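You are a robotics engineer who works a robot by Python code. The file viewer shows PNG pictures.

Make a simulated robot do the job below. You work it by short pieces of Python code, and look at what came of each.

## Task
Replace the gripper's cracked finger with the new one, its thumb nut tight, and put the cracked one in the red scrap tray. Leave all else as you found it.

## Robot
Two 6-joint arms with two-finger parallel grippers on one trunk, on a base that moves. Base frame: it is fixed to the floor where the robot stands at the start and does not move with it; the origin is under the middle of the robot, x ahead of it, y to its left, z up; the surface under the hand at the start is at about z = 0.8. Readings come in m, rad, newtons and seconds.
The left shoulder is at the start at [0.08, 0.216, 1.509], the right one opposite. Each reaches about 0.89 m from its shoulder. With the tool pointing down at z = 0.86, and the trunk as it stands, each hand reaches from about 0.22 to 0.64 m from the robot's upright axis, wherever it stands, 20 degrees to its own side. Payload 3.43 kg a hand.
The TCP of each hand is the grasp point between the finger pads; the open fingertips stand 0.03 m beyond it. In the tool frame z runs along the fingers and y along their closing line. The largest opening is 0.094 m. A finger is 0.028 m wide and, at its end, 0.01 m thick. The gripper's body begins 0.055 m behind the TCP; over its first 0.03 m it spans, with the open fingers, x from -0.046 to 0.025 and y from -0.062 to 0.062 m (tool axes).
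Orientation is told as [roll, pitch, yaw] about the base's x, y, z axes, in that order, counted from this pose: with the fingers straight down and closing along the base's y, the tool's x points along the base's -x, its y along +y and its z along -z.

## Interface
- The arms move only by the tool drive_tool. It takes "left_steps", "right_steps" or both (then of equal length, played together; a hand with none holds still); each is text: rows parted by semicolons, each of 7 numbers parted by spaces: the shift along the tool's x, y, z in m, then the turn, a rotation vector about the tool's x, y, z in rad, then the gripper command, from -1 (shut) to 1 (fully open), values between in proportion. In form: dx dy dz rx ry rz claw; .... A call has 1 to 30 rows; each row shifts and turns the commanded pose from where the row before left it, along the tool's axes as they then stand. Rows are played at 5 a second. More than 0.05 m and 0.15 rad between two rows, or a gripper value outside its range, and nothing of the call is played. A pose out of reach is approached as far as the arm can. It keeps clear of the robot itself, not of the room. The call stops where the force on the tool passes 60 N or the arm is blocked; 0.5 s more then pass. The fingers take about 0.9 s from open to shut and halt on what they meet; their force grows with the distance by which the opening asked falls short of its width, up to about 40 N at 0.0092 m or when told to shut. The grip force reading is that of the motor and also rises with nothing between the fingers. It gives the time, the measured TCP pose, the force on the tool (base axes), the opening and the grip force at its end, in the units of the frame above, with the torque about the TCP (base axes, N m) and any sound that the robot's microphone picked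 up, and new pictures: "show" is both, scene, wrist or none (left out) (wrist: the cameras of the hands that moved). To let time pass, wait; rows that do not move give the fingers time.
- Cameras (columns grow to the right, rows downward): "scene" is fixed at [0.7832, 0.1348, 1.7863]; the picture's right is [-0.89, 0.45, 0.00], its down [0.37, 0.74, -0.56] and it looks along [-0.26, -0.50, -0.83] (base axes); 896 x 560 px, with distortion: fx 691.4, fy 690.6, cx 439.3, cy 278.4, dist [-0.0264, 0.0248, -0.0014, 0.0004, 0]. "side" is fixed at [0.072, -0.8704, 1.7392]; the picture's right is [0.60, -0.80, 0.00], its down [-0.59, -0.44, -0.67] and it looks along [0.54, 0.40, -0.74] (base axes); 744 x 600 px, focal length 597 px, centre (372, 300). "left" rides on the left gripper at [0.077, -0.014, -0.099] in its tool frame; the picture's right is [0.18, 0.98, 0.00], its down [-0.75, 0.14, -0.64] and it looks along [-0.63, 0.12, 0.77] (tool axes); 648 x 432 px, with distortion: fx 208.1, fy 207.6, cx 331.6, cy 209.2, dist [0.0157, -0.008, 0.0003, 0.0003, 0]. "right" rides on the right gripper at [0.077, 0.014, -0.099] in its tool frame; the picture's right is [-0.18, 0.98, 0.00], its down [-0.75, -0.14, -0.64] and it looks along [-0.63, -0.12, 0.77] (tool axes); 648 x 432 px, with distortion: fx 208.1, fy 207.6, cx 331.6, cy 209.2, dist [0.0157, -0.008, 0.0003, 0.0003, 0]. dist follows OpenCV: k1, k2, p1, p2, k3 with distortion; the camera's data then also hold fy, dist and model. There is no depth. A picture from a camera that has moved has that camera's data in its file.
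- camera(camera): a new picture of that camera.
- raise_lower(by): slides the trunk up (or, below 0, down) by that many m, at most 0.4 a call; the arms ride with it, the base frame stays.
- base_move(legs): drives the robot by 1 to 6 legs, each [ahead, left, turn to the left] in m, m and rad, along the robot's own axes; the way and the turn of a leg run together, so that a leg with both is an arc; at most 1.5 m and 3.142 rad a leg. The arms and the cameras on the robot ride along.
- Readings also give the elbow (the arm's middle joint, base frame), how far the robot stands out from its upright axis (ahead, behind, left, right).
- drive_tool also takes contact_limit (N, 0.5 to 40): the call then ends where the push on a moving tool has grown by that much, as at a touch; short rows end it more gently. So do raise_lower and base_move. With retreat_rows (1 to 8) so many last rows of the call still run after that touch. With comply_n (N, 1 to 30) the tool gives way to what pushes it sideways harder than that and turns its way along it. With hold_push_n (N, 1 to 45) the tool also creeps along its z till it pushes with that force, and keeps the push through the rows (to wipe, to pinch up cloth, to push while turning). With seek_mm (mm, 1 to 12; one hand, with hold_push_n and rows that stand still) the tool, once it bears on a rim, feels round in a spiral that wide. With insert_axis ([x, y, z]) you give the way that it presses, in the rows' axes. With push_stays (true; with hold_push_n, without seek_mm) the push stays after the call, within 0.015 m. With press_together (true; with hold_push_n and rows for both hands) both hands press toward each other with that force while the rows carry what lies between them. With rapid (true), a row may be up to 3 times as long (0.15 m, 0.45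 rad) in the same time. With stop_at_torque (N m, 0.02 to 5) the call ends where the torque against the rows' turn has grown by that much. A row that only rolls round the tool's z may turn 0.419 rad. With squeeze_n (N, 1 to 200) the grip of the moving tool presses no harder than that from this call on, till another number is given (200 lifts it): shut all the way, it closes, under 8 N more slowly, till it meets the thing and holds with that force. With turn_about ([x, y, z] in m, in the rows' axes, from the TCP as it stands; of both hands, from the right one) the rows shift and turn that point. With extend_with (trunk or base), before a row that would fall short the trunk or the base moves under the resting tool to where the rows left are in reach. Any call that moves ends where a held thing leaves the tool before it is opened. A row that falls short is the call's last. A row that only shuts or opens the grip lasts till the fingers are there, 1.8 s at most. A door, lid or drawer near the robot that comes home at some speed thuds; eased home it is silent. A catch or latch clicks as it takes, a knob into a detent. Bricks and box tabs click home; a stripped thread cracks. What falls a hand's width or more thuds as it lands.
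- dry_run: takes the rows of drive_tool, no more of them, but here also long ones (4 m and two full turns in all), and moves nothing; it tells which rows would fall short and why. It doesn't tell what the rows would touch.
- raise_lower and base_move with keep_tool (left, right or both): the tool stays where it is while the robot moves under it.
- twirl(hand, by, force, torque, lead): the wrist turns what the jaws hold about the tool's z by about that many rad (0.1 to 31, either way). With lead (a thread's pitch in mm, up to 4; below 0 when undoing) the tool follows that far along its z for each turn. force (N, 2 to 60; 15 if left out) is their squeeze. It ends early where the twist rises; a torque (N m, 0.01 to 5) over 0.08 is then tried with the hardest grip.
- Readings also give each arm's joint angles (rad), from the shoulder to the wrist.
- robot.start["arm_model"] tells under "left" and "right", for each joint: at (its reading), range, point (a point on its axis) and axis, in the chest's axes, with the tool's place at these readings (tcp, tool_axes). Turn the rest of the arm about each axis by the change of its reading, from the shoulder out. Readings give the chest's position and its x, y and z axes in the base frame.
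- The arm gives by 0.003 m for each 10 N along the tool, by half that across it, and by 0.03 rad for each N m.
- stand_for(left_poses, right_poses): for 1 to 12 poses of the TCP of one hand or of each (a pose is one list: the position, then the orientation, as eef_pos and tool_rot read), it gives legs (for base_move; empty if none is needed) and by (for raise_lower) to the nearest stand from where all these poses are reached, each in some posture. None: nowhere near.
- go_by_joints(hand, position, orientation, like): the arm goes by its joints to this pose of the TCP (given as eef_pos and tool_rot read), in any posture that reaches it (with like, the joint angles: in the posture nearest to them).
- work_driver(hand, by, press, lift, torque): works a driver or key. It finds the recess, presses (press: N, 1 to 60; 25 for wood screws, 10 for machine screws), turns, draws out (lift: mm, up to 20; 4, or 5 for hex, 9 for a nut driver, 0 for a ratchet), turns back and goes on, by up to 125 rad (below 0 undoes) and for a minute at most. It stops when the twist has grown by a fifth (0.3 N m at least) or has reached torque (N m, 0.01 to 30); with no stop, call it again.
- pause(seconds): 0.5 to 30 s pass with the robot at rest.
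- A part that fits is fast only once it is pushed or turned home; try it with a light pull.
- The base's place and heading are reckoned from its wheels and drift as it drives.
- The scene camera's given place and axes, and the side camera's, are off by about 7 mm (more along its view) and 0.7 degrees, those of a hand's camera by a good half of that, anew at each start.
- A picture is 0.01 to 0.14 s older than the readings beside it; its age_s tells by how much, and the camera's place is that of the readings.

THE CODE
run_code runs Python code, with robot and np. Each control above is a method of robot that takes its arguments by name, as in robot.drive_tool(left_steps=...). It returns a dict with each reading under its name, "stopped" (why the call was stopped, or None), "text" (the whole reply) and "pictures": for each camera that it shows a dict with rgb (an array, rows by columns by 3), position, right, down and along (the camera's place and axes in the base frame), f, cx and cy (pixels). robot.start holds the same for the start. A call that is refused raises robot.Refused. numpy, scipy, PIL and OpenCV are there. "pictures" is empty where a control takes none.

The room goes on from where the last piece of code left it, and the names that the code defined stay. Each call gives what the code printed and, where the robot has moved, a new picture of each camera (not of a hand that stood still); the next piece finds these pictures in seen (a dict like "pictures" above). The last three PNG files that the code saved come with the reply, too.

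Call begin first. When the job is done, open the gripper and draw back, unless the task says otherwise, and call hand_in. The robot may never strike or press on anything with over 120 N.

Request:
begin()

```text
The code runs in /workdir/runs/start0.
time: 0.0
left_eef_pos: [0.4522, 0.0884, 1.0516]
left_tool_rot: [0.001, -0.003, 0.0]
left_contact_force: [0.0, -1.0, -0.3]
left_ft_torque: [0.02, 0.03, 0.01]
left_width: 0.0938
left_grasp_force: 0.1
left_joint angles: [-0.33, 0.148, 0.0, 1.866, 0.0, -2.011, 0.33]
left_elbow: [0.1639, 0.1871, 1.156]
right_eef_pos: [0.5363, -0.365, 1.0757]
right_tool_rot: [0.001, 0.002, -0.001]
right_contact_force: [-0.2, -0.1, -0.1]
right_ft_torque: [-0.02, 0.0, 0.0]
right_width: 0.0937
right_grasp_force: 0.0
right_joint angles: [0.316, 0.394, 0.0, 1.59, 0.0, -1.984, -0.316]
right_elbow: [0.2445, -0.2685, 1.1869]
trunk travel left (down, up): [-0.84, 0.0]
robot x, y, heading: [-0.0013, 0.003, -0.001]
stands out: [0.585, 0.332, 0.304, 0.426]
chest position: [0.0002, -0.0006, 1.5088]
chest axes: [[1.0, 0.0, -0.0002], [0.0, 1.0, 0.0001], [0.0002, -0.0001, 1.0]]
at 0 s; pictures: scene, right, left, side
```

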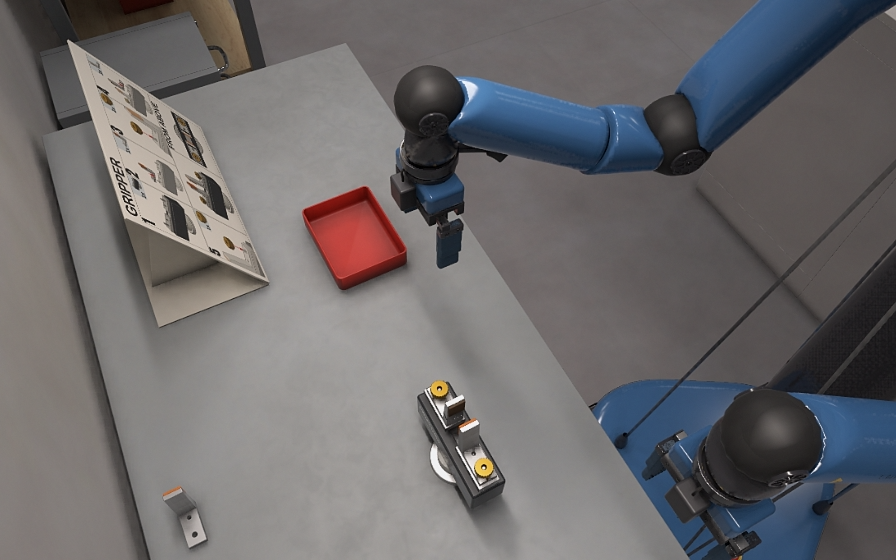

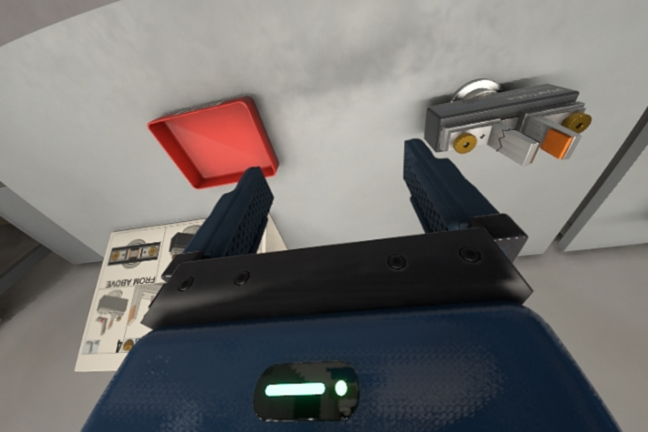

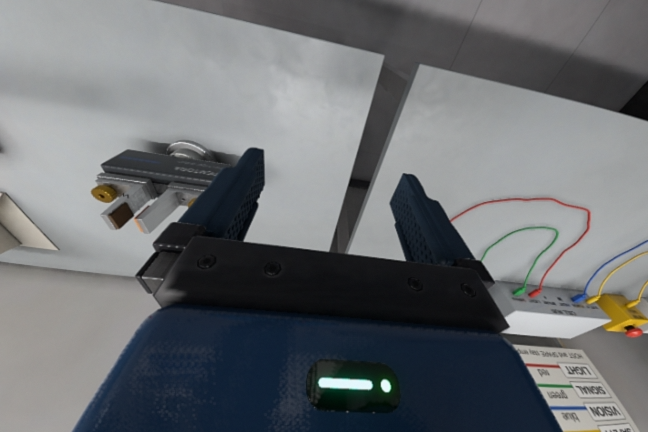

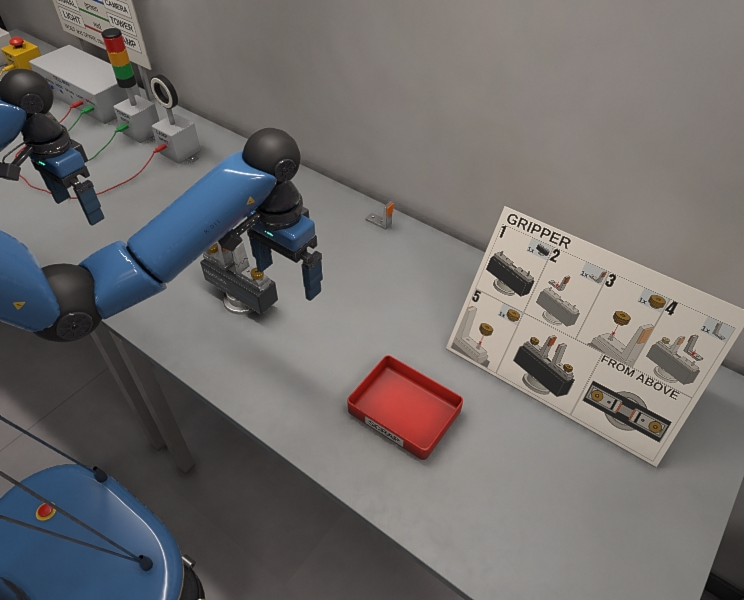

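```python
import numpy as np, cv2, os
from PIL import Image
print(robot.start.keys())
for k,v in robot.start['pictures'].items():
    print(k,{a:(b if a!='rgb' else b.shape) for a,b in v.items()})
def crop(img,x0,y0,x1,y1,s,name):
    im=Image.fromarray(img[y0:y1,x0:x1]).resize(((x1-x0)*s,(y1-y0)*s),Image.LANCZOS); im.save(name)
P=robot.start['pictures']
crop(P['scene']['rgb'],390,360,530,520,6,'a.png')
crop(P['side']['rgb'],440,195,744,475,4,'b.png')
crop(P['right']['rgb'],410,60,610,190,6,'c.png')
print(robot.start['arm_model'])
```

```text
dict_keys(['stopped', 'text', 'time', 'left_eef_pos', 'left_tool_rot', 'left_contact_force', 'left_ft_torque', 'left_width', 'left_grasp_force', 'left_joint angles', 'left_elbow', 'right_eef_pos', 'right_tool_rot', 'right_contact_force', 'right_ft_torque', 'right_width', 'right_grasp_force', 'right_joint angles', 'right_elbow', 'trunk travel left (down, up)', 'robot x, y, heading', 'stands out', 'chest position', 'chest axes', 'pictures', 'arm_model'])
scene {'position': array([0.7832, 0.1348, 1.7863]), 'right': array([-0.8914,  0.4533,  0.    ]), 'down': array([ 0.3747,  0.7369, -0.5627]), 'along': array([-0.255 , -0.5016, -0.8267]), 'f': 691.4, 'cx': 439.3, 'cy': 278.4, 'fy': 690.6, 'dist': array([-0.0264,  0.0248, -0.0014,  0.0004,  0.    ]), 'model': 'radial', 'age_s': 0.025, 'rgb': (560, 896, 3)}
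right {'position': array([ 0.4585, -0.3498,  1.1769]), 'right': array([ 1.842e-01,  9.829e-01, -7.000e-04]), 'down': array([ 0.7538, -0.1409,  0.6419]), 'along': array([ 0.6308, -0.1187, -0.7669]), 'f': 208.1, 'cx': 331.6, 'cy': 209.2, 'fy': 207.6, 'dist': array([ 0.0157, -0.008 ,  0.0003,  0.0003,  0.    ]), 'model': 'radial', 'age_s': 0.016, 'rgb': (432, 648, 3)}
left {'position': array([0.3757, 0.0726, 1.1514]), 'right': array([-0.1834,  0.983 ,  0.    ]), 'down': array([0.7526, 0.1404, 0.6434]), 'along': array([ 0.6324,  0.1181, -0.7656]), 'f': 208.1, 'cx': 331.6, 'cy': 209.2, 'fy': 207.6, 'dist': array([ 0.0157, -0.008 ,  0.0003,  0.0003,  0.    ]), 'model': 'radial', 'age_s': 0.024, 'rgb': (432, 648, 3)}
side {'position': array([ 0.072 , -0.8704,  1.7392]), 'right': array([ 0.5974, -0.8019,  0.    ]), 'down': array([-0.5932, -0.4419, -0.673 ]), 'along': array([ 0.5397,  0.4021, -0.7397]), 'f': 597.0, 'cx': 372.0, 'cy': 300.0, 'age_s': 0.033, 'rgb': (600, 744, 3)}
{'left': {'at': [-0.32934, 0.148, 0.0, 1.86488, 0.0, -2.0101, 0.32934], 'range': [[-1.8675, 1.8675], [-1.15192, 2.16421], [0.0, 0.0], [0.03491, 2.56563], [-2.86234, 2.86234], [-2.00713, 2.00713], [-3.00197, 3.00197]], 'point': [[0.0796, 0.2157, 0.1021], [0.0797, 0.2157, 0.0002], [0.0949, 0.2105, -0.1073], [0.165, 0.1866, -0.3528], [0.2669, 0.1517, -0.3427], [0.4515, 0.0886, -0.2503], [0.4517, 0.0886, -0.3203]], 'axis': [[-0.0002, 0.0001, 1.0], [-0.3234, -0.9463, 0.0], [0.0, 0.0, 0.0], [-0.3234, -0.9463, 0.0], [-0.8552, 0.2923, -0.4281], [-0.3234, -0.9463, -0.0001], [-0.0029, 0.0009, 1.0]], 'slides': [False, False, False, False, False, False, False], 'tcp': [0.4521, 0.0884, -0.4553], 'tool_axes': [[-1.0, 0.0, -0.0029], [0.0, 1.0, -0.0009], [0.0029, -0.0009, -1.0]]}, 'right': {'at': [0.31573, 0.39444, 0.0, 1.59034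, 0.0, -1.98496, -0.31573], 'range': [[-1.8675, 1.8675], [-1.15192, 2.16421], [0.0, 0.0], [0.03491, 2.56563], [-2.86234, 2.86234], [-2.00713, 2.00713], [-3.00197, 3.00197]], 'point': [[0.0796, -0.2155, 0.1021], [0.0797, -0.2155, 0.0002], [0.1194, -0.2285, -0.1001], [0.2446, -0.2694, -0.3201], [0.3472, -0.3029, -0.3131], [0.5351, -0.3643, -0.2261], [0.5351, -0.3643, -0.2961]], 'axis': [[0.0002, -0.0001, -1.0], [-0.3105, -0.9506, 0.0], [0.0, 0.0, 0.0], [-0.3105, -0.9506, 0.0], [0.8701, -0.2843, 0.4026], [-0.3106, -0.9506, 0.0001], [0.0002, -0.0001, -1.0]], 'slides': [False, False, False, False, False, False, False], 'tcp': [0.5351, -0.3644, -0.4311], 'tool_axes': [[-1.0, 0.0, -0.0002], [0.0, 1.0, -0.0001], [0.0002, -0.0001, -1.0]]}}
at 0 s; pictures: a.png, b.png, c.png
```

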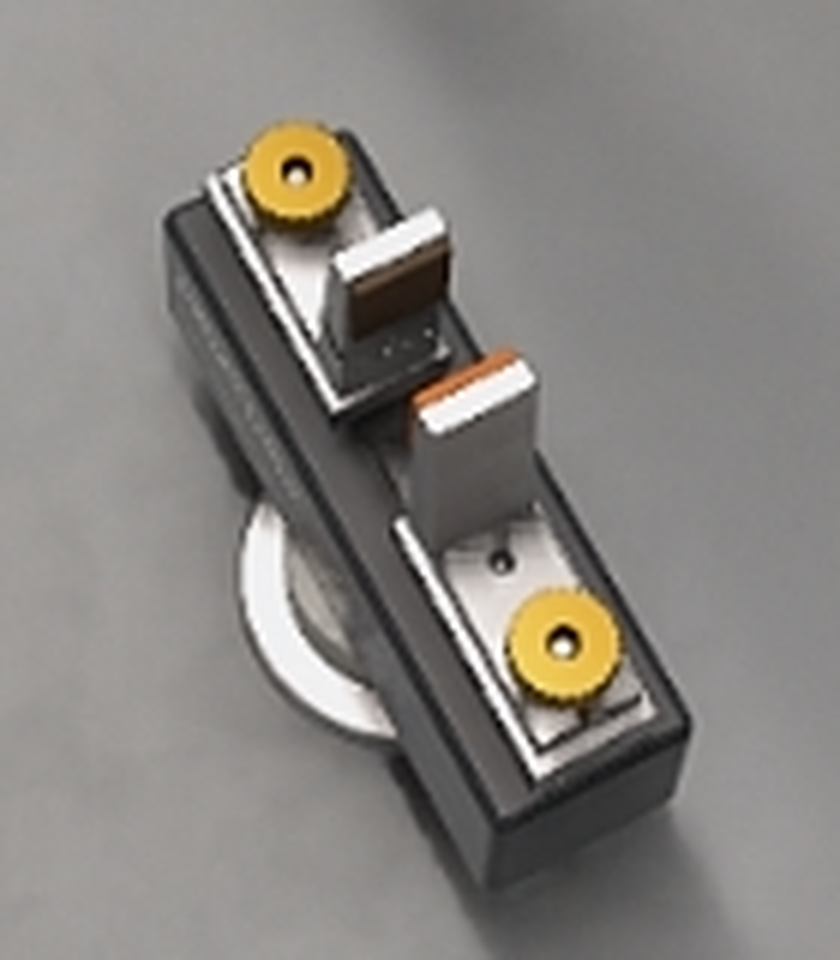

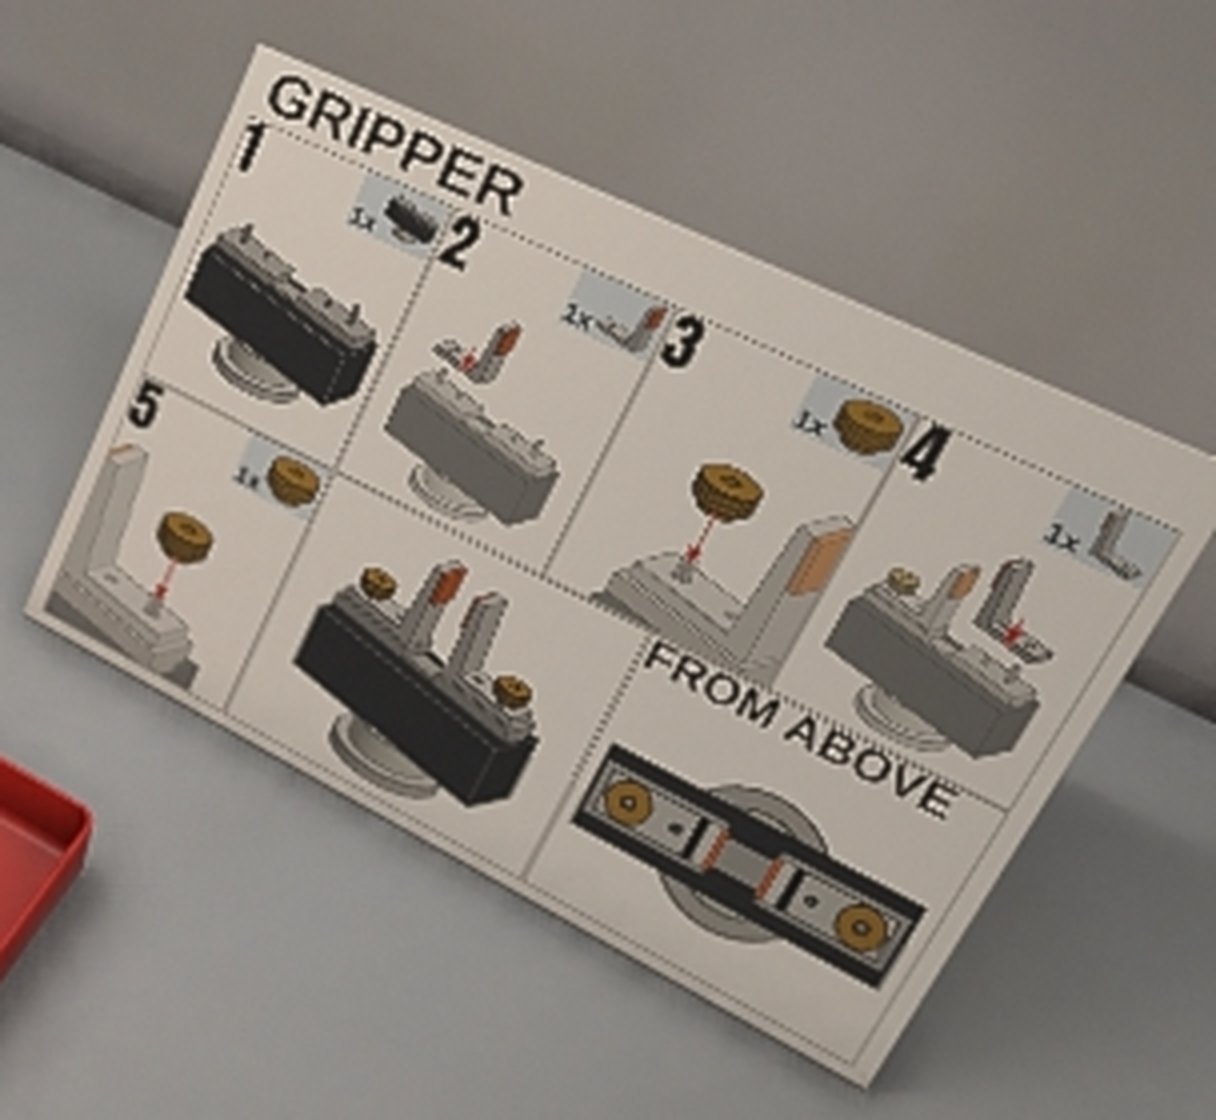

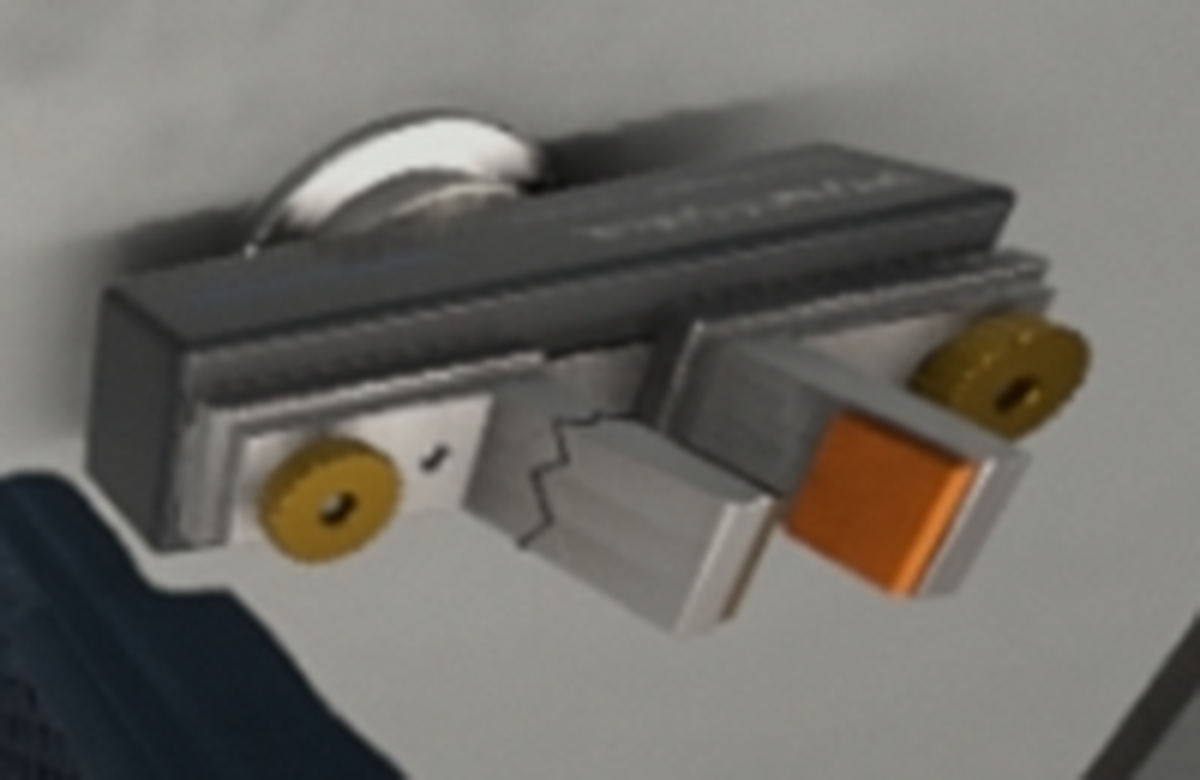

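```python
from scipy.spatial.transform import Rotation as Rot
def Kd(c):
    K=np.array([[c['f'],0,c['cx']],[0,c.get('fy',c['f']),c['cy']],[0,0,1.]])
    return K, np.array(c.get('dist',np.zeros(5)),float)
def ray(c,u,v):
    K,d=Kd(c)
    p=cv2.undistortPoints(np.array([[[u,v]]],float),K,d)[0,0]
    r=np.array(c['right'])*p[0]+np.array(c['down'])*p[1]+np.array(c['along'])
    return np.array(c['position'],float), r/np.linalg.norm(r)
def proj(c,X):
    X=np.atleast_2d(np.array(X,float))
    R=np.array([c['right'],c['down'],c['along']],float)
    Xc=(X-np.array(c['position']))@R.T
    K,d=Kd(c)
    return cv2.projectPoints(Xc,np.zeros(3),np.zeros(3),K,d)[0][:,0]
def onz(c,u,v,z):
    o,r=ray(c,u,v); return o+r*(z-o[2])/r[2]
def tri(obs):
    A=np.zeros((3,3));b=np.zeros(3);rs=[]
    for c,u,v in obs:
        o,r=ray(c,u,v);M=np.eye(3)-np.outer(r,r);A+=M;b+=M@o;rs.append((o,M))
    X=np.linalg.solve(A,b)
    return X,[round(float(np.linalg.norm(M@(X-o))),4) for o,M in rs]
np.set_printoptions(precision=4,suppress=True)
S=P['scene'];Rr=P['right'];L=P['left'];D=P['side']
print('nut cracked',tri([(S,390+297/6,360+172/6),(Rr,410+337/6,60+507/6),(L,101,192),(D,257,272)]))
print('nut good',tri([(S,390+563/6,360+643/6),(Rr,410+1017/6,60+392/6)]))
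print('new finger top',tri([(S,173,492),(D,389,203)]))
print('tray',[onz(S,*p,0.83) for p in [(304,210),(366,186),(407,251),(342,282)]])
crop(S['rgb'],140,470,230,560,9,'a.png')
crop(D['rgb'],350,185,420,245,12,'b.png')
crop(L['rgb'],80,130,240,240,7,'c.png')
```

```text
nut cracked (array([ 0.5949, -0.2103,  0.925 ]), [0.0153, 0.0057, 0.0084, 0.0045])
nut good (array([ 0.5938, -0.0955,  0.9359]), [0.0085, 0.0085])
new finger top (array([ 0.9634, -0.2621,  0.8867]), [0.0071, 0.0071])
tray [array([ 0.6375, -0.6881,  0.83  ]), array([ 0.5152, -0.6903,  0.83  ]), array([ 0.5119, -0.5215,  0.83  ]), array([ 0.6362, -0.5125,  0.83  ])]
at 0 s; pictures: a.png, b.png, c.png
```

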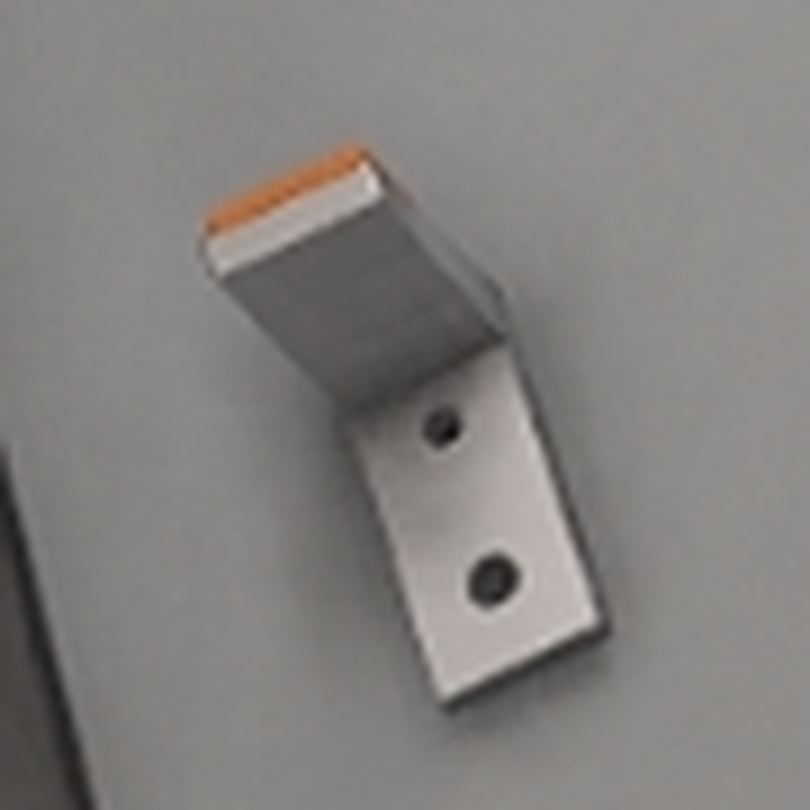

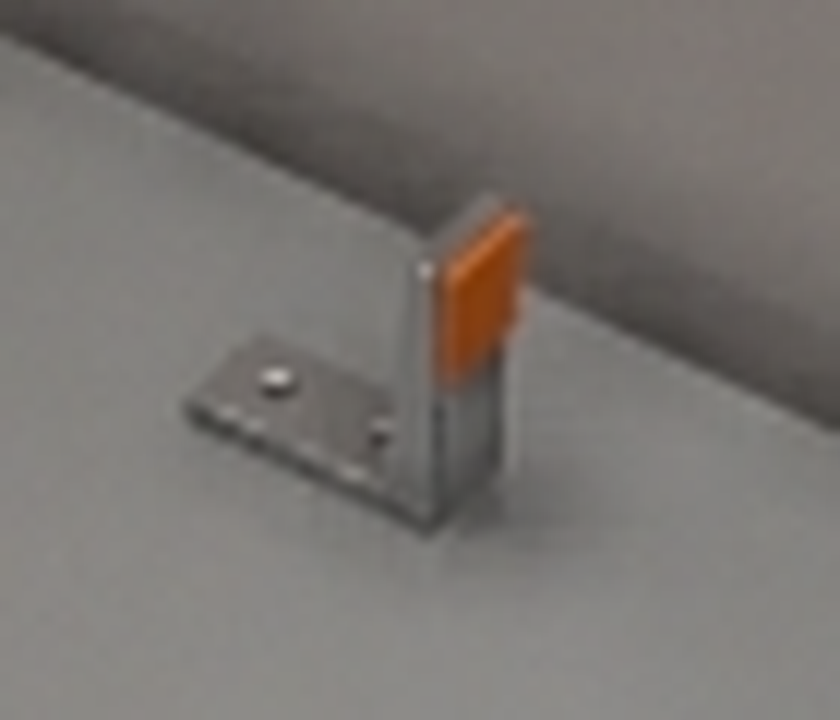

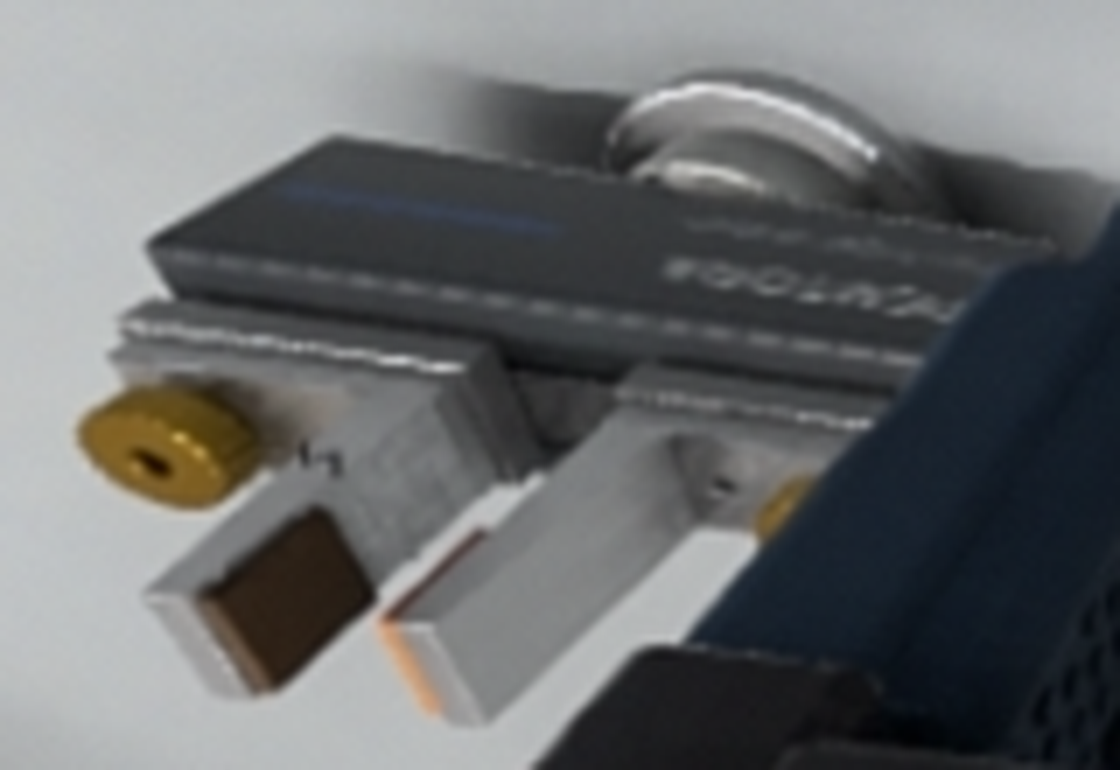

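```python
print('foot corner',tri([(S,140+607/9,470+628/9),(D,350+185/12,185+412/12)]))
print('big hole',tri([(S,140+494/9,470+580/9),(D,350+277/12,185+380/12)]))
print('small hole',tri([(S,140+442/9,470+426/9),(D,350+383/12,185+433/12)]))
print('tray corners',tri([(S,366,187),(D,425,458)]),tri([(S,407,251),(D,348,402)]),tri([(S,342,282),(D,387,356)]),tri([(S,304,210),(D,463,400)]))
for z in (0.8,0.82):
  print('edge',[onz(S,*p,z) for p in [(346,44),(500,285),(685,555)]],[onz(D,*p,z) for p in [(110,330),(300,478),(450,597)]])
  print('back edge',[onz(S,*p,z) for p in [(45,135),(150,555)]])
print('rod foot',tri([(S,622,441),(D,147,563)]))
print(robot.stand_for(right_poses=[[0.96,-0.26,0.87,0,0,0]]))
print(robot.stand_for(right_poses=[[0.96,-0.26,0.87,0,0,1.57]]))
print(robot.stand_for(right_poses=[[0.96,-0.26,0.87,0,-0.6,0]]))
print(robot.stand_for(left_poses=[[0.595,-0.21,0.95,0,0,0]]))
```

```text
foot corner (array([ 0.951 , -0.2061,  0.8197]), [0.009, 0.009])
big hole (array([ 0.9636, -0.2187,  0.8255]), [0.0084, 0.0084])
small hole (array([ 0.9642, -0.2445,  0.8248]), [0.0087, 0.0087])
tray corners (array([ 0.51  , -0.6677,  0.842 ]), [0.0131, 0.0131]) (array([ 0.5108, -0.5016,  0.8503]), [0.0089, 0.0089]) (array([ 0.6334, -0.4954,  0.8473]), [0.0073, 0.0073]) (array([ 0.6341, -0.6607,  0.8526]), [0.0096, 0.0096])
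edge [array([ 0.3768, -1.1279,  0.8   ]), array([ 0.3924, -0.4042,  0.8   ]), array([0.3877, 0.0953, 0.8   ])] [array([0.3728, 0.0182, 0.8   ]), array([ 0.3624, -0.5038,  0.8   ]), array([ 0.354 , -0.8027,  0.8   ])]
back edge [array([ 1.0315, -1.1379,  0.8   ]), array([ 1.0381, -0.2348,  0.8   ])]
edge [array([ 0.3851, -1.1023,  0.82  ]), array([ 0.4003, -0.3933,  0.82  ]), array([0.3958, 0.0961, 0.82  ])] [array([ 0.3664, -0.0008,  0.82  ]), array([ 0.3562, -0.5116,  0.82  ]), array([ 0.348 , -0.8041,  0.82  ])]
back edge [array([ 1.0265, -1.1121,  0.82  ]), array([ 1.0329, -0.2273,  0.82  ])]
rod foot (array([ 0.1547, -0.1772,  0.3141]), [0.0119, 0.0119])
{'stopped': None, 'text': 'legs: [[0.225, -0.225, 0.0], [0.0, 0.0, 0.524]]\nby: -0.2', 'legs': [[0.225, -0.225, 0.0], [0.0, 0.0, 0.524]], 'by': -0.2, 'pictures': {}}
{'stopped': None, 'text': 'legs: [[0.225, -0.225, 0.0], [0.0, 0.0, 0.524]]\nby: -0.2', 'legs': [[0.225, -0.225, 0.0], [0.0, 0.0, 0.524]], 'by': -0.2, 'pictures': {}}
{'stopped': None, 'text': 'legs: [[0.15, -0.15, 0.0], [0.0, 0.0, 0.524]]\nby: -0.3', 'legs': [[0.15, -0.15, 0.0], [0.0, 0.0, 0.524]], 'by': -0.3, 'pictures': {}}
{'stopped': None, 'text': 'legs: [[0.15, -0.15, 0.0]]\nby: -0.1', 'legs': [[0.15, -0.15, 0.0]], 'by': -0.1, 'pictures': {}}
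at 0 s; pictures: scene, side
```

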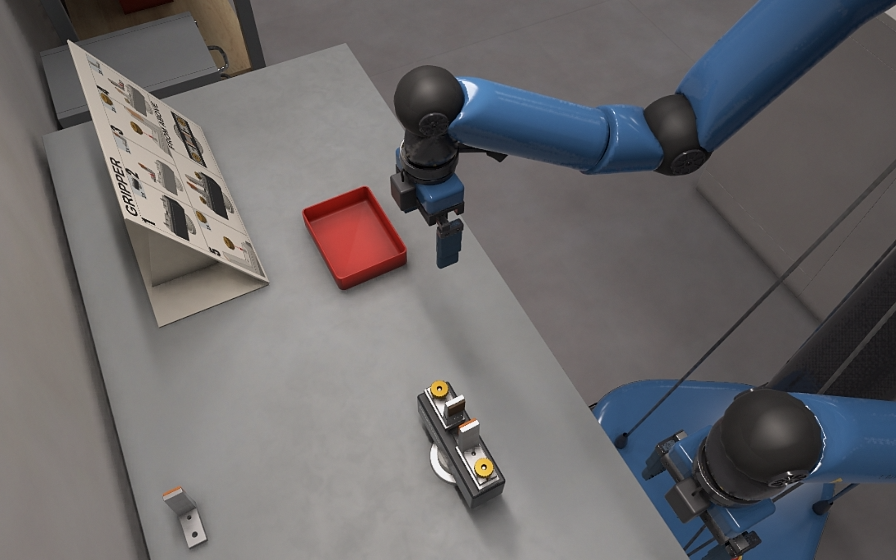

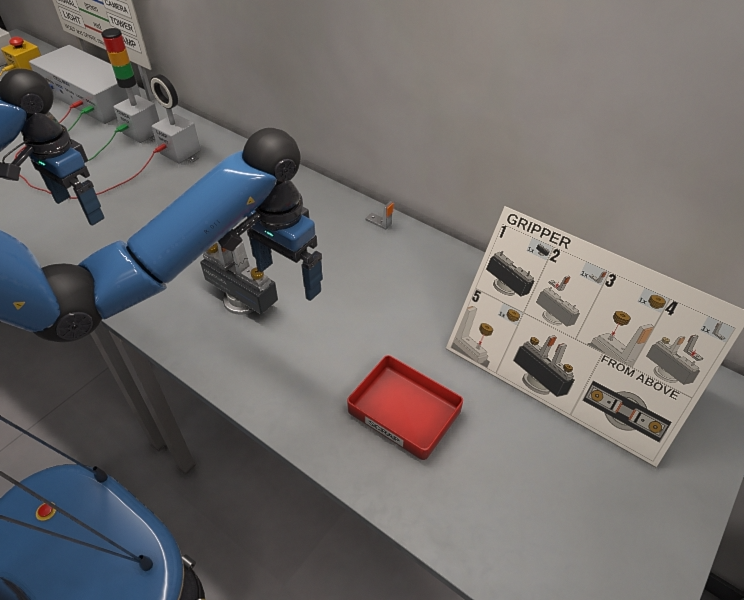

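```python
print('legs',onz(D,186,471,0),onz(D,158,448,0))
for z in (0.25,0.3):
  print('base outline side',z,[onz(D,*p,z) for p in [(0,495),(30,473),(65,463),(100,472),(140,505),(175,545),(183,580)]])
  print('base outline scene',z,[onz(S,*p,z) for p in [(593,405),(612,386),(650,380),(750,385),(790,385)]])
# rod: plane intersections
def line_from(c1,a1,b1,c2,a2,b2):
    o1,r1=ray(c1,*a1);_,r2=ray(c1,*b1);n1=np.cross(r1,r2)
    o2,r3=ray(c2,*a2);_,r4=ray(c2,*b2);n2=np.cross(r3,r4)
    out=[]
    for z in (0.3,0.6,0.8,1.0):
        A=np.array([n1,n2,[0,0,1]]);out.append(np.linalg.solve(A,[n1@o1,n2@o2,z]))
    return out
print(line_from(S,(622,441),(896,165),D,(147,563),(0,505)))
print(line_from(S,(622,441),(896,165),D,(147,563),(0,545)))
for p in ([0.96,-0.26,0.87,0,0,0],[0.96,-0.26,0.87,0,-0.3,0],[0.96,-0.26,0.87,0,-0.9,0]):
    print(robot.stand_for(right_poses=[p])['text'], '|', robot.stand_for(left_poses=[p])['text'])
```

```text
legs [0.4146 0.1095 0.    ] [0.4144 0.2423 0.    ]
base outline side 0.25 [array([0.0312, 0.3052, 0.25  ]), array([0.1127, 0.2981, 0.25  ]), array([0.1857, 0.2485, 0.25  ]), array([0.2261, 0.1507, 0.25  ]), array([ 0.2313, -0.0083,  0.25  ]), array([ 0.2173, -0.1589,  0.25  ]), array([ 0.1741, -0.2372,  0.25  ])]
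base outline scene 0.25 [array([ 0.1478, -0.3031,  0.25  ]), array([ 0.0784, -0.3237,  0.25  ]), array([-0.0139, -0.2945,  0.25  ]), array([-0.2238, -0.1718,  0.25  ]), array([-0.3111, -0.127 ,  0.25  ])]
base outline side 0.3 [array([0.0325, 0.2657, 0.3   ]), array([0.1114, 0.2589, 0.3   ]), array([0.1819, 0.2109, 0.3   ]), array([0.2209, 0.1164, 0.3   ]), array([ 0.226 , -0.0373,  0.3   ]), array([ 0.2124, -0.1828,  0.3   ]), array([ 0.1707, -0.2585,  0.3   ])]
base outline scene 0.3 [array([ 0.1685, -0.2888,  0.3   ]), array([ 0.1014, -0.3087,  0.3   ]), array([ 0.012 , -0.2805,  0.3   ]), array([-0.191 , -0.1618,  0.3   ]), array([-0.2755, -0.1184,  0.3   ])]
[array([ 0.1539, -0.1876,  0.3   ]), array([ 0.0878, -0.175 ,  0.6   ]), array([ 0.0438, -0.1666,  0.8   ]), array([-0.0002, -0.1582,  1.    ])]
[array([ 0.1596, -0.1861,  0.3   ]), array([ 0.057 , -0.1834,  0.6   ]), array([-0.0115, -0.1816,  0.8   ]), array([-0.0799, -0.1798,  1.    ])]
legs: [[0.225, -0.225, 0.0], [0.0, 0.0, 0.524]]
by: -0.2 | legs: [[0.225, -0.225, 0.0], [0.0, 0.0, -0.524]]
by: -0.3
legs: [[0.225, -0.225, 0.0], [0.0, 0.0, 0.524]]
by: -0.3 | legs: [[0.225, -0.225, 0.0], [0.0, 0.0, -0.524]]
by: -0.3
legs: [[0.15, -0.15, 0.0], [0.0, 0.0, 0.262]]
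by: -0.4 | legs: [[0.225, -0.225, 0.0], [0.0, 0.0, -0.262]]
by: -0.3
at 0 s; pictures: scene, side
```

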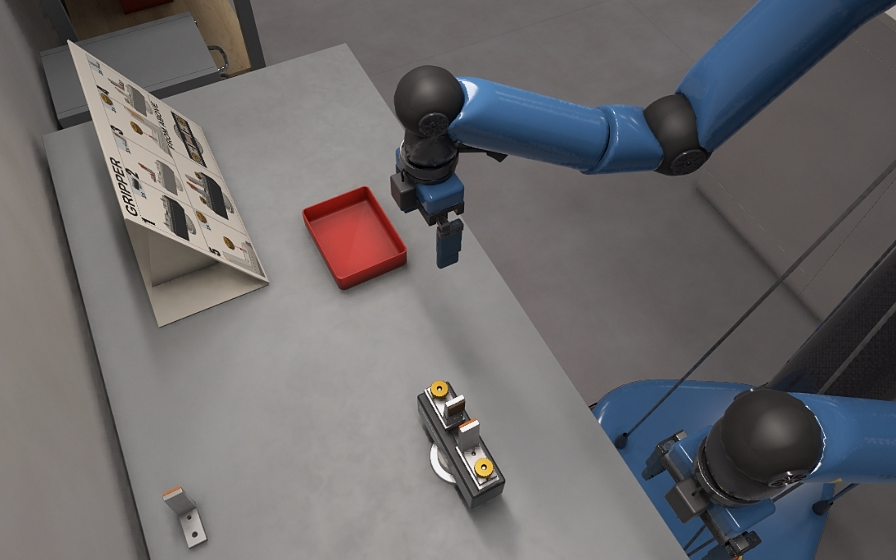

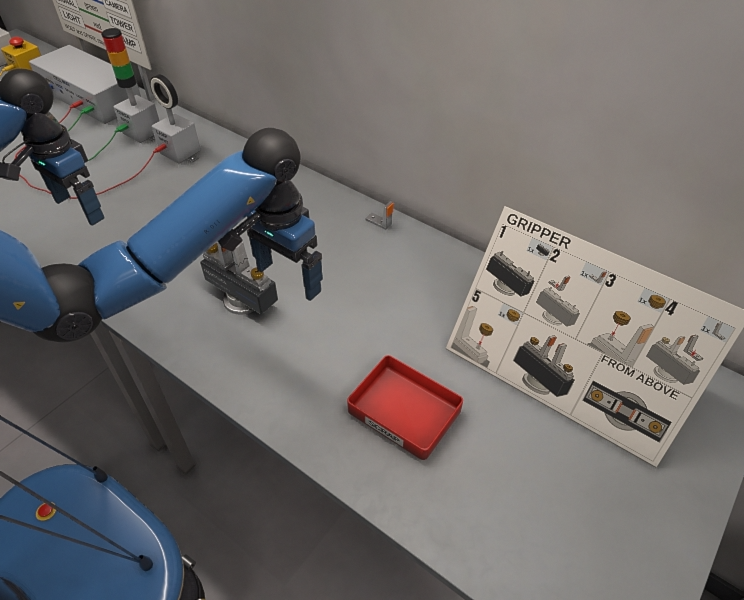

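```python
R0=np.diag([-1.,1,-1])
def RM(rpy): return Rot.from_euler('xyz',rpy).as_matrix()@R0
def RPY(R): return Rot.from_matrix(R@R0).as_euler('xyz')
st=dict(robot.start)
claw={'left':1.0,'right':1.0}
def upd(r):
    for k,v in r.items():
        if k!='pictures': st[k]=v
    return r
def pose(h): return np.array(st[h+'_eef_pos'],float),RM(st[h+'_tool_rot'])
def cl(w): return float(np.clip(2*w/0.094-1,-1,1))
def rows_to(p0,Ra,p1,Rb,c,dl=0.03,da=0.12,nmin=1):
    rv=Rot.from_matrix(Ra.T@Rb).as_rotvec()
    n=max(nmin,int(np.ceil(np.linalg.norm(p1-p0)/dl)),int(np.ceil(np.linalg.norm(rv)/da)))
    out=[];R=Ra.copy()
    for i in range(n):
        d=R.T@((p1-p0)/n); out.append([*d,*(rv/n),c]); R=R@Rot.from_rotvec(rv/n).as_matrix()
    return out
def fmt(rows): return '; '.join(' '.join('%.6f'%x for x in r) for r in rows)
def brief(h):
    print(h,'pos',np.array(st[h+'_eef_pos']),'rot',np.array(st[h+'_tool_rot']),'F',st[h+'_contact_force'],'T',st[h+'_ft_torque'],'w',st[h+'_width'],'g',st[h+'_grasp_force'],'stop',st['stopped'])
def drive(h,rows,**kw):
    r=None
    for i in range(0,len(rows),30):
        r=upd(robot.drive_tool(**{h+'_steps':fmt(rows[i:i+30])},**kw))
        if r['stopped']: print('STOP',r['stopped']);break
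    return r
def goto(h,p,rpy=None,R=None,c=None,dl=0.03,da=0.12,quiet=False,**kw):
    p0,Ra=pose(h)
    if c is not None: claw[h]=c
    Rb=R if R is not None else (Ra if rpy is None else RM(rpy))
    r=drive(h,rows_to(p0,Ra,np.array(p,float),Rb,claw[h],dl,da),**kw)
    if not quiet: brief(h)
    return r
def dry(h,p,rpy):
    p0,Ra=pose(h)
    r=robot.dry_run(**{h+'_steps':fmt(rows_to(p0,Ra,np.array(p,float),RM(rpy),claw[h],0.05,0.15))})
    print(r['text']);return r
dry('left',[0.45,0.20,1.22],[0,-0.8,0])
dry('right',[0.50,-0.30,1.22],[0,-0.8,0])
```

```text
left hand would fall short: row 6 (row 6: joint 3 at its end (1 is at the shoulder); short by 0.005 m and 0.017 rad; no clear posture reaches the last pose from here; it does with the base 0.0 m ahead and 0.1 to the left; it does with the tool turned by [-0.175, 0.0, -0.192] rad about the base axes; with extend_with the robot looks for a place from which the rows are in reach)
every row is in reach
at 0 s; pictures: scene, side
```

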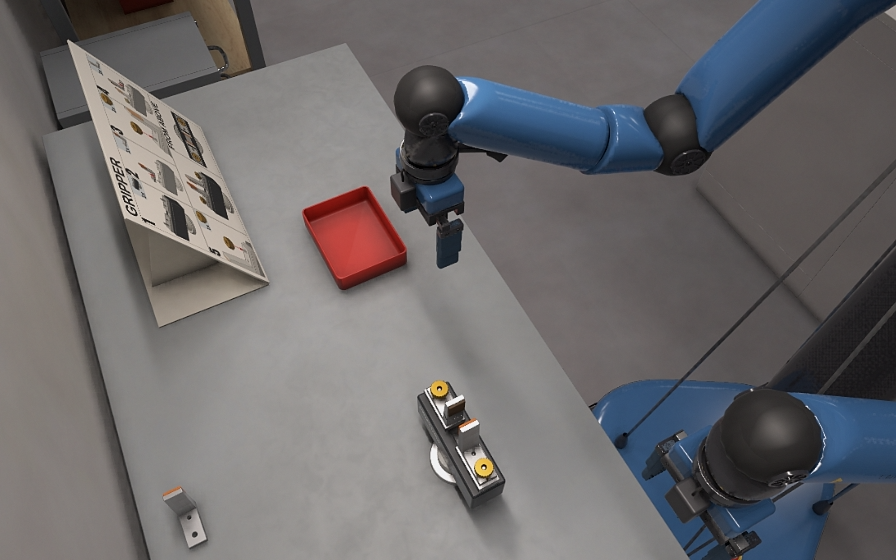

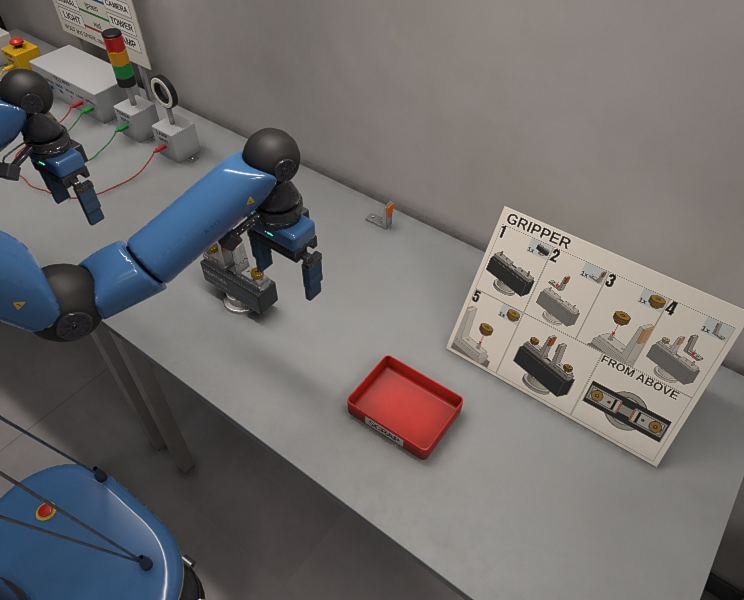

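```python
r=dry('left',[0.60,0.20,1.25],[0,-0.8,0])
if 'every row' in r['text']:
    goto('left',[0.60,0.20,1.25],[0,-0.8,0])
goto('right',[0.52,-0.30,1.20],[0,-0.8,0])
print(st['text'])
```

```text
every row is in reach
left pos [0.6006 0.2011 1.2519] rot [-0.001 -0.799 -0.003] F [-0.7, -0.7, 0.4] T [0.03, 0.0, 0.01] w 0.0938 g 0.0 stop None
right pos [ 0.5197 -0.2986  1.2022] rot [ 0.001 -0.801 -0.005] F [-0.5, -0.8, 0.0] T [0.0, -0.01, -0.03] w 0.0937 g 0.1 stop None
time: 4.9
left_eef_pos: [0.6003, 0.2015, 1.2522]
left_tool_rot: [-0.001, -0.799, -0.003]
left_contact_force: [-0.3, 0.1, -0.7]
left_ft_torque: [0.03, 0.01, 0.02]
left_width: 0.0938
left_grasp_force: 0.0
left_joint angles: [-0.038, 0.304, 0.0, 2.15, -0.024, -1.656, 0.021]
left_elbow: [0.2245, 0.2113, 1.1753]
right_eef_pos: [0.5197, -0.2986, 1.2022]
right_tool_rot: [0.001, -0.801, -0.005]
right_contact_force: [-0.5, -0.8, 0.0]
right_ft_torque: [0.0, -0.01, -0.03]
right_width: 0.0937
right_grasp_force: 0.1
right_joint angles: [0.279, 0.04, 0.0, 2.309, 0.199, -1.567, -0.194]
right_elbow: [0.1297, -0.2309, 1.1462]
right joints allow a turn about the tool's z of: [3.142, -2.793]
trunk travel left (down, up): [-0.84, 0.0]
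robot x, y, heading: [-0.0013, 0.003, -0.001]
stands out: [0.632, 0.332, 0.304, 0.361]
chest position: [0.0003, -0.0006, 1.5088]
chest axes: [[1.0, 0.0, -0.0003], [0.0, 1.0, 0.0001], [0.0003, -0.0001, 1.0]]
at 5 s; pictures: scene, right, left, side
```

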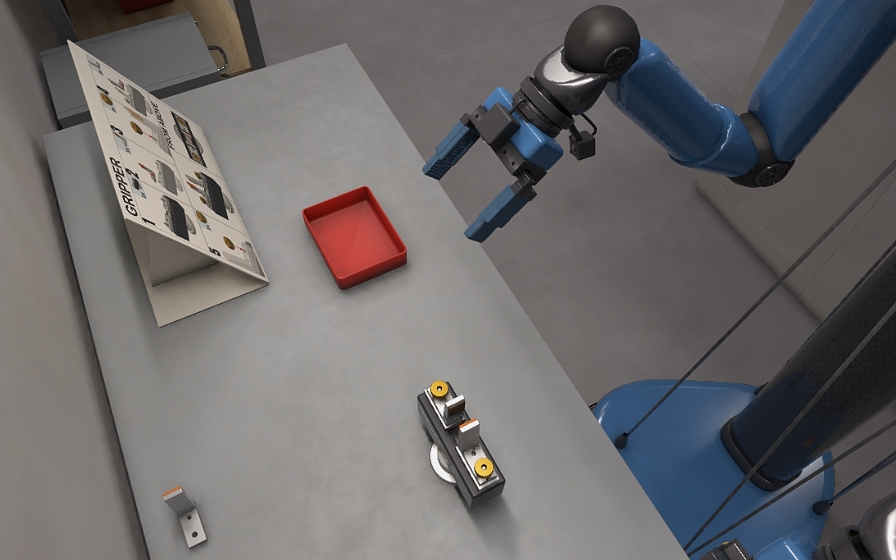

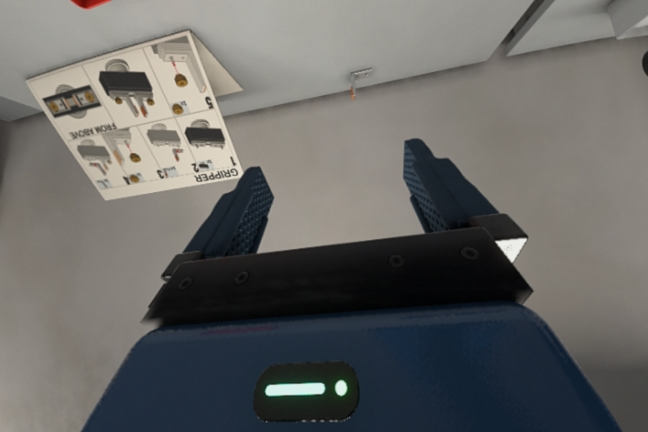

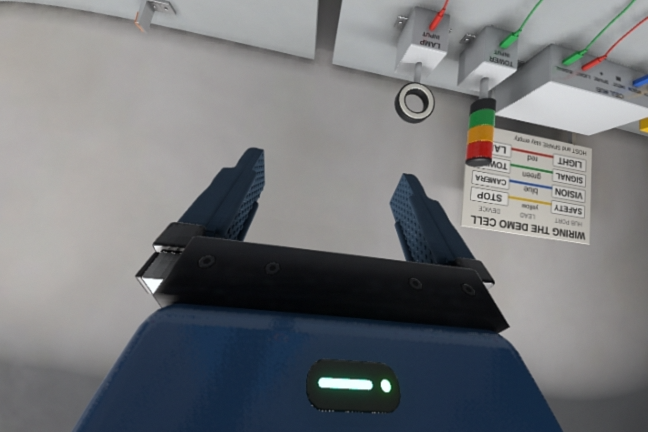

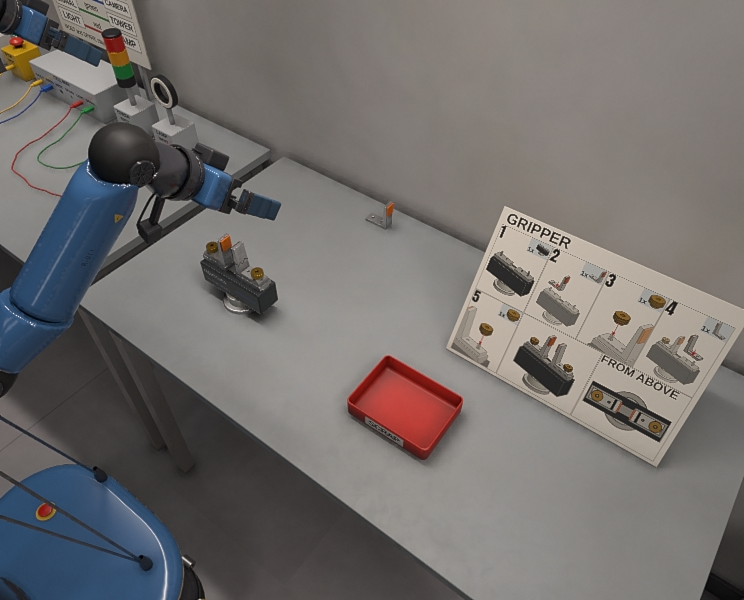

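```python
S0=seen['scene'];D0=seen['side']
print(onz(S,697,188,0),onz(S,820,320,0))
a=0.45
r=upd(robot.base_move(legs=[[0,-0.24,0],[0,0,a],[0.12*np.cos(a),-0.12*np.sin(a),0]],contact_limit=15))
print(r['text'])
```

```text
[-0.7286 -0.8824  0.    ] [-0.7221 -0.292   0.    ]
time: 17.0
left_eef_pos: [0.5692, 0.2062, 1.2524]
left_tool_rot: [0.0, -0.796, 0.457]
left_contact_force: [-0.2, 0.1, -0.2]
left_ft_torque: [-0.01, 0.01, -0.02]
left_width: 0.0938
left_grasp_force: 0.1
left_joint angles: [-0.038, 0.304, 0.0, 2.15, -0.024, -1.656, 0.021]
left_elbow: [0.2302, 0.0471, 1.174]
right_eef_pos: [0.7187, -0.2776, 1.2015]
right_tool_rot: [0.001, -0.802, 0.457]
right_contact_force: [-0.5, -0.1, 0.3]
right_ft_torque: [0.0, 0.01, 0.03]
right_width: 0.0937
right_grasp_force: 0.1
right_joint angles: [0.279, 0.042, 0.0, 2.309, 0.199, -1.569, -0.194]
right_elbow: [0.3404, -0.3896, 1.1495]
trunk travel left (down, up): [-0.84, 0.0]
robot x, y, heading: [0.1217, -0.2403, 0.458]
stands out: [0.632, 0.391, 0.37, 0.361]
chest position: [0.1211, -0.2406, 1.5089]
chest axes: [[0.8964, 0.4433, -0.0002], [-0.4433, 0.8964, -0.0006], [0.0, 0.0006, 1.0]]
at 17 s; pictures: scene, right, left, side
```

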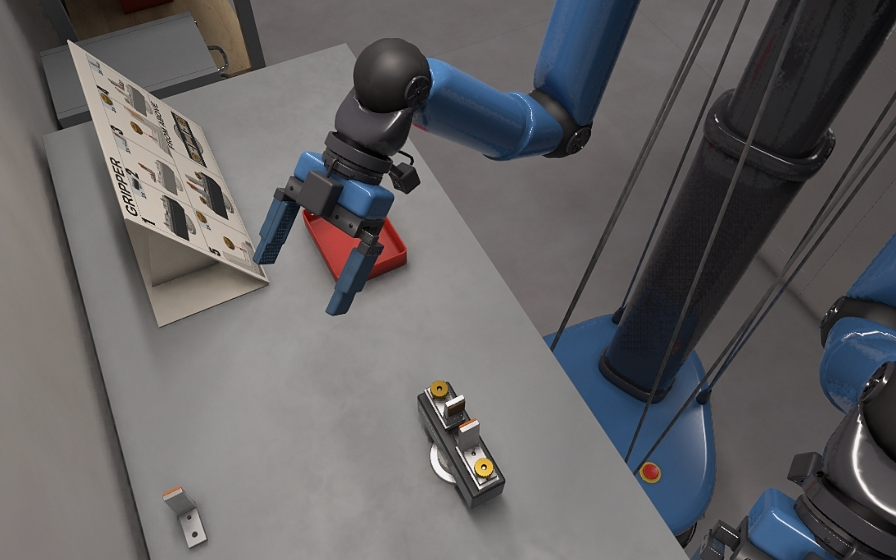

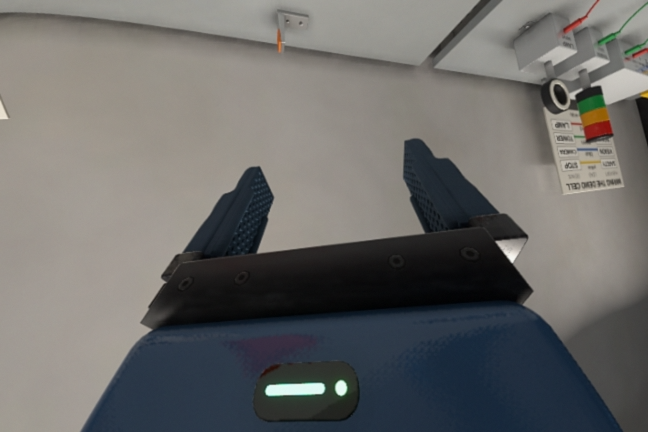

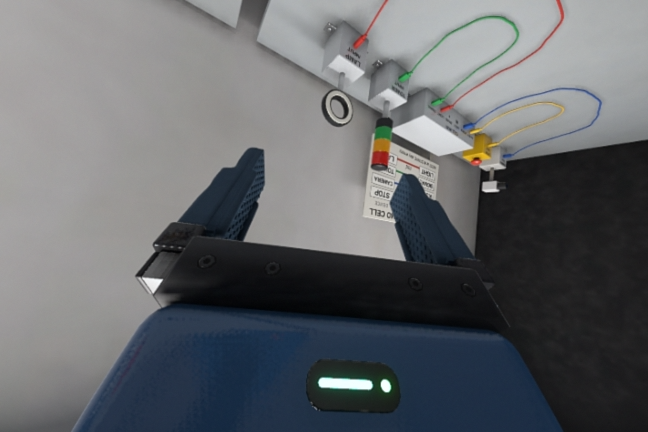

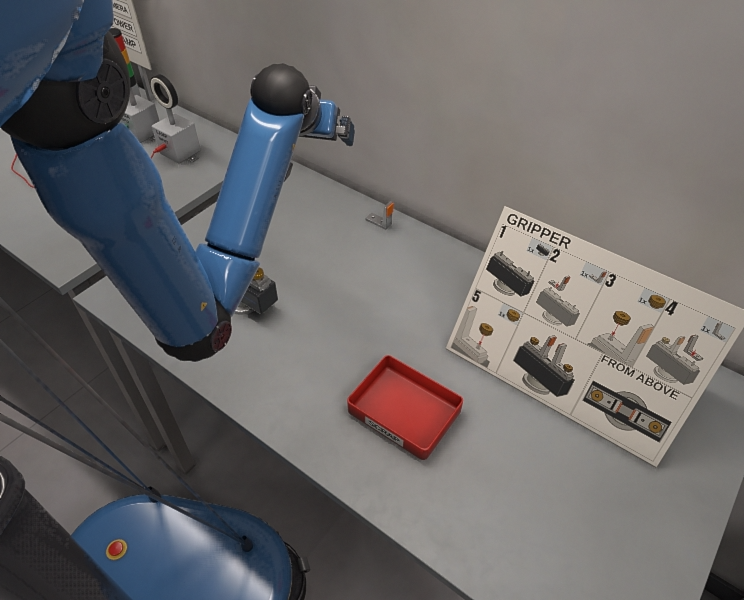

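```python
S1=seen['scene'];D1=seen['side']
print(line_from(S1,(553,350),(712,0),D1,(247,545),(0,316)))
print(line_from(S1,(553,350),(720,0),D1,(247,545),(0,369)))
im=Image.fromarray(D1['rgb'][280:600,0:320]).resize((1280,1280),Image.LANCZOS);im.save('a.png')
print(robot.stand_for(right_poses=[[0.96,-0.26,0.87,0,0,0]])['text'])
print(robot.stand_for(right_poses=[[0.96,-0.26,0.87,0,-0.3,0]])['text'])
```

```text
[array([ 0.3133, -0.3499,  0.3   ]), array([ 0.267 , -0.3572,  0.6   ]), array([ 0.2362, -0.362 ,  0.8   ]), array([ 0.2053, -0.3669,  1.    ])]
[array([ 0.3167, -0.3508,  0.3   ]), array([ 0.2587, -0.3624,  0.6   ]), array([ 0.2201, -0.3701,  0.8   ]), array([ 0.1814, -0.3778,  1.    ])]
legs: [[0.075, -0.075, 0.0], [0.0, 0.0, 0.524]]
by: -0.2
legs: [[0.075, -0.075, 0.0], [0.0, 0.0, 0.262]]
by: -0.2
at 17 s; pictures: scene, side, a.png
```

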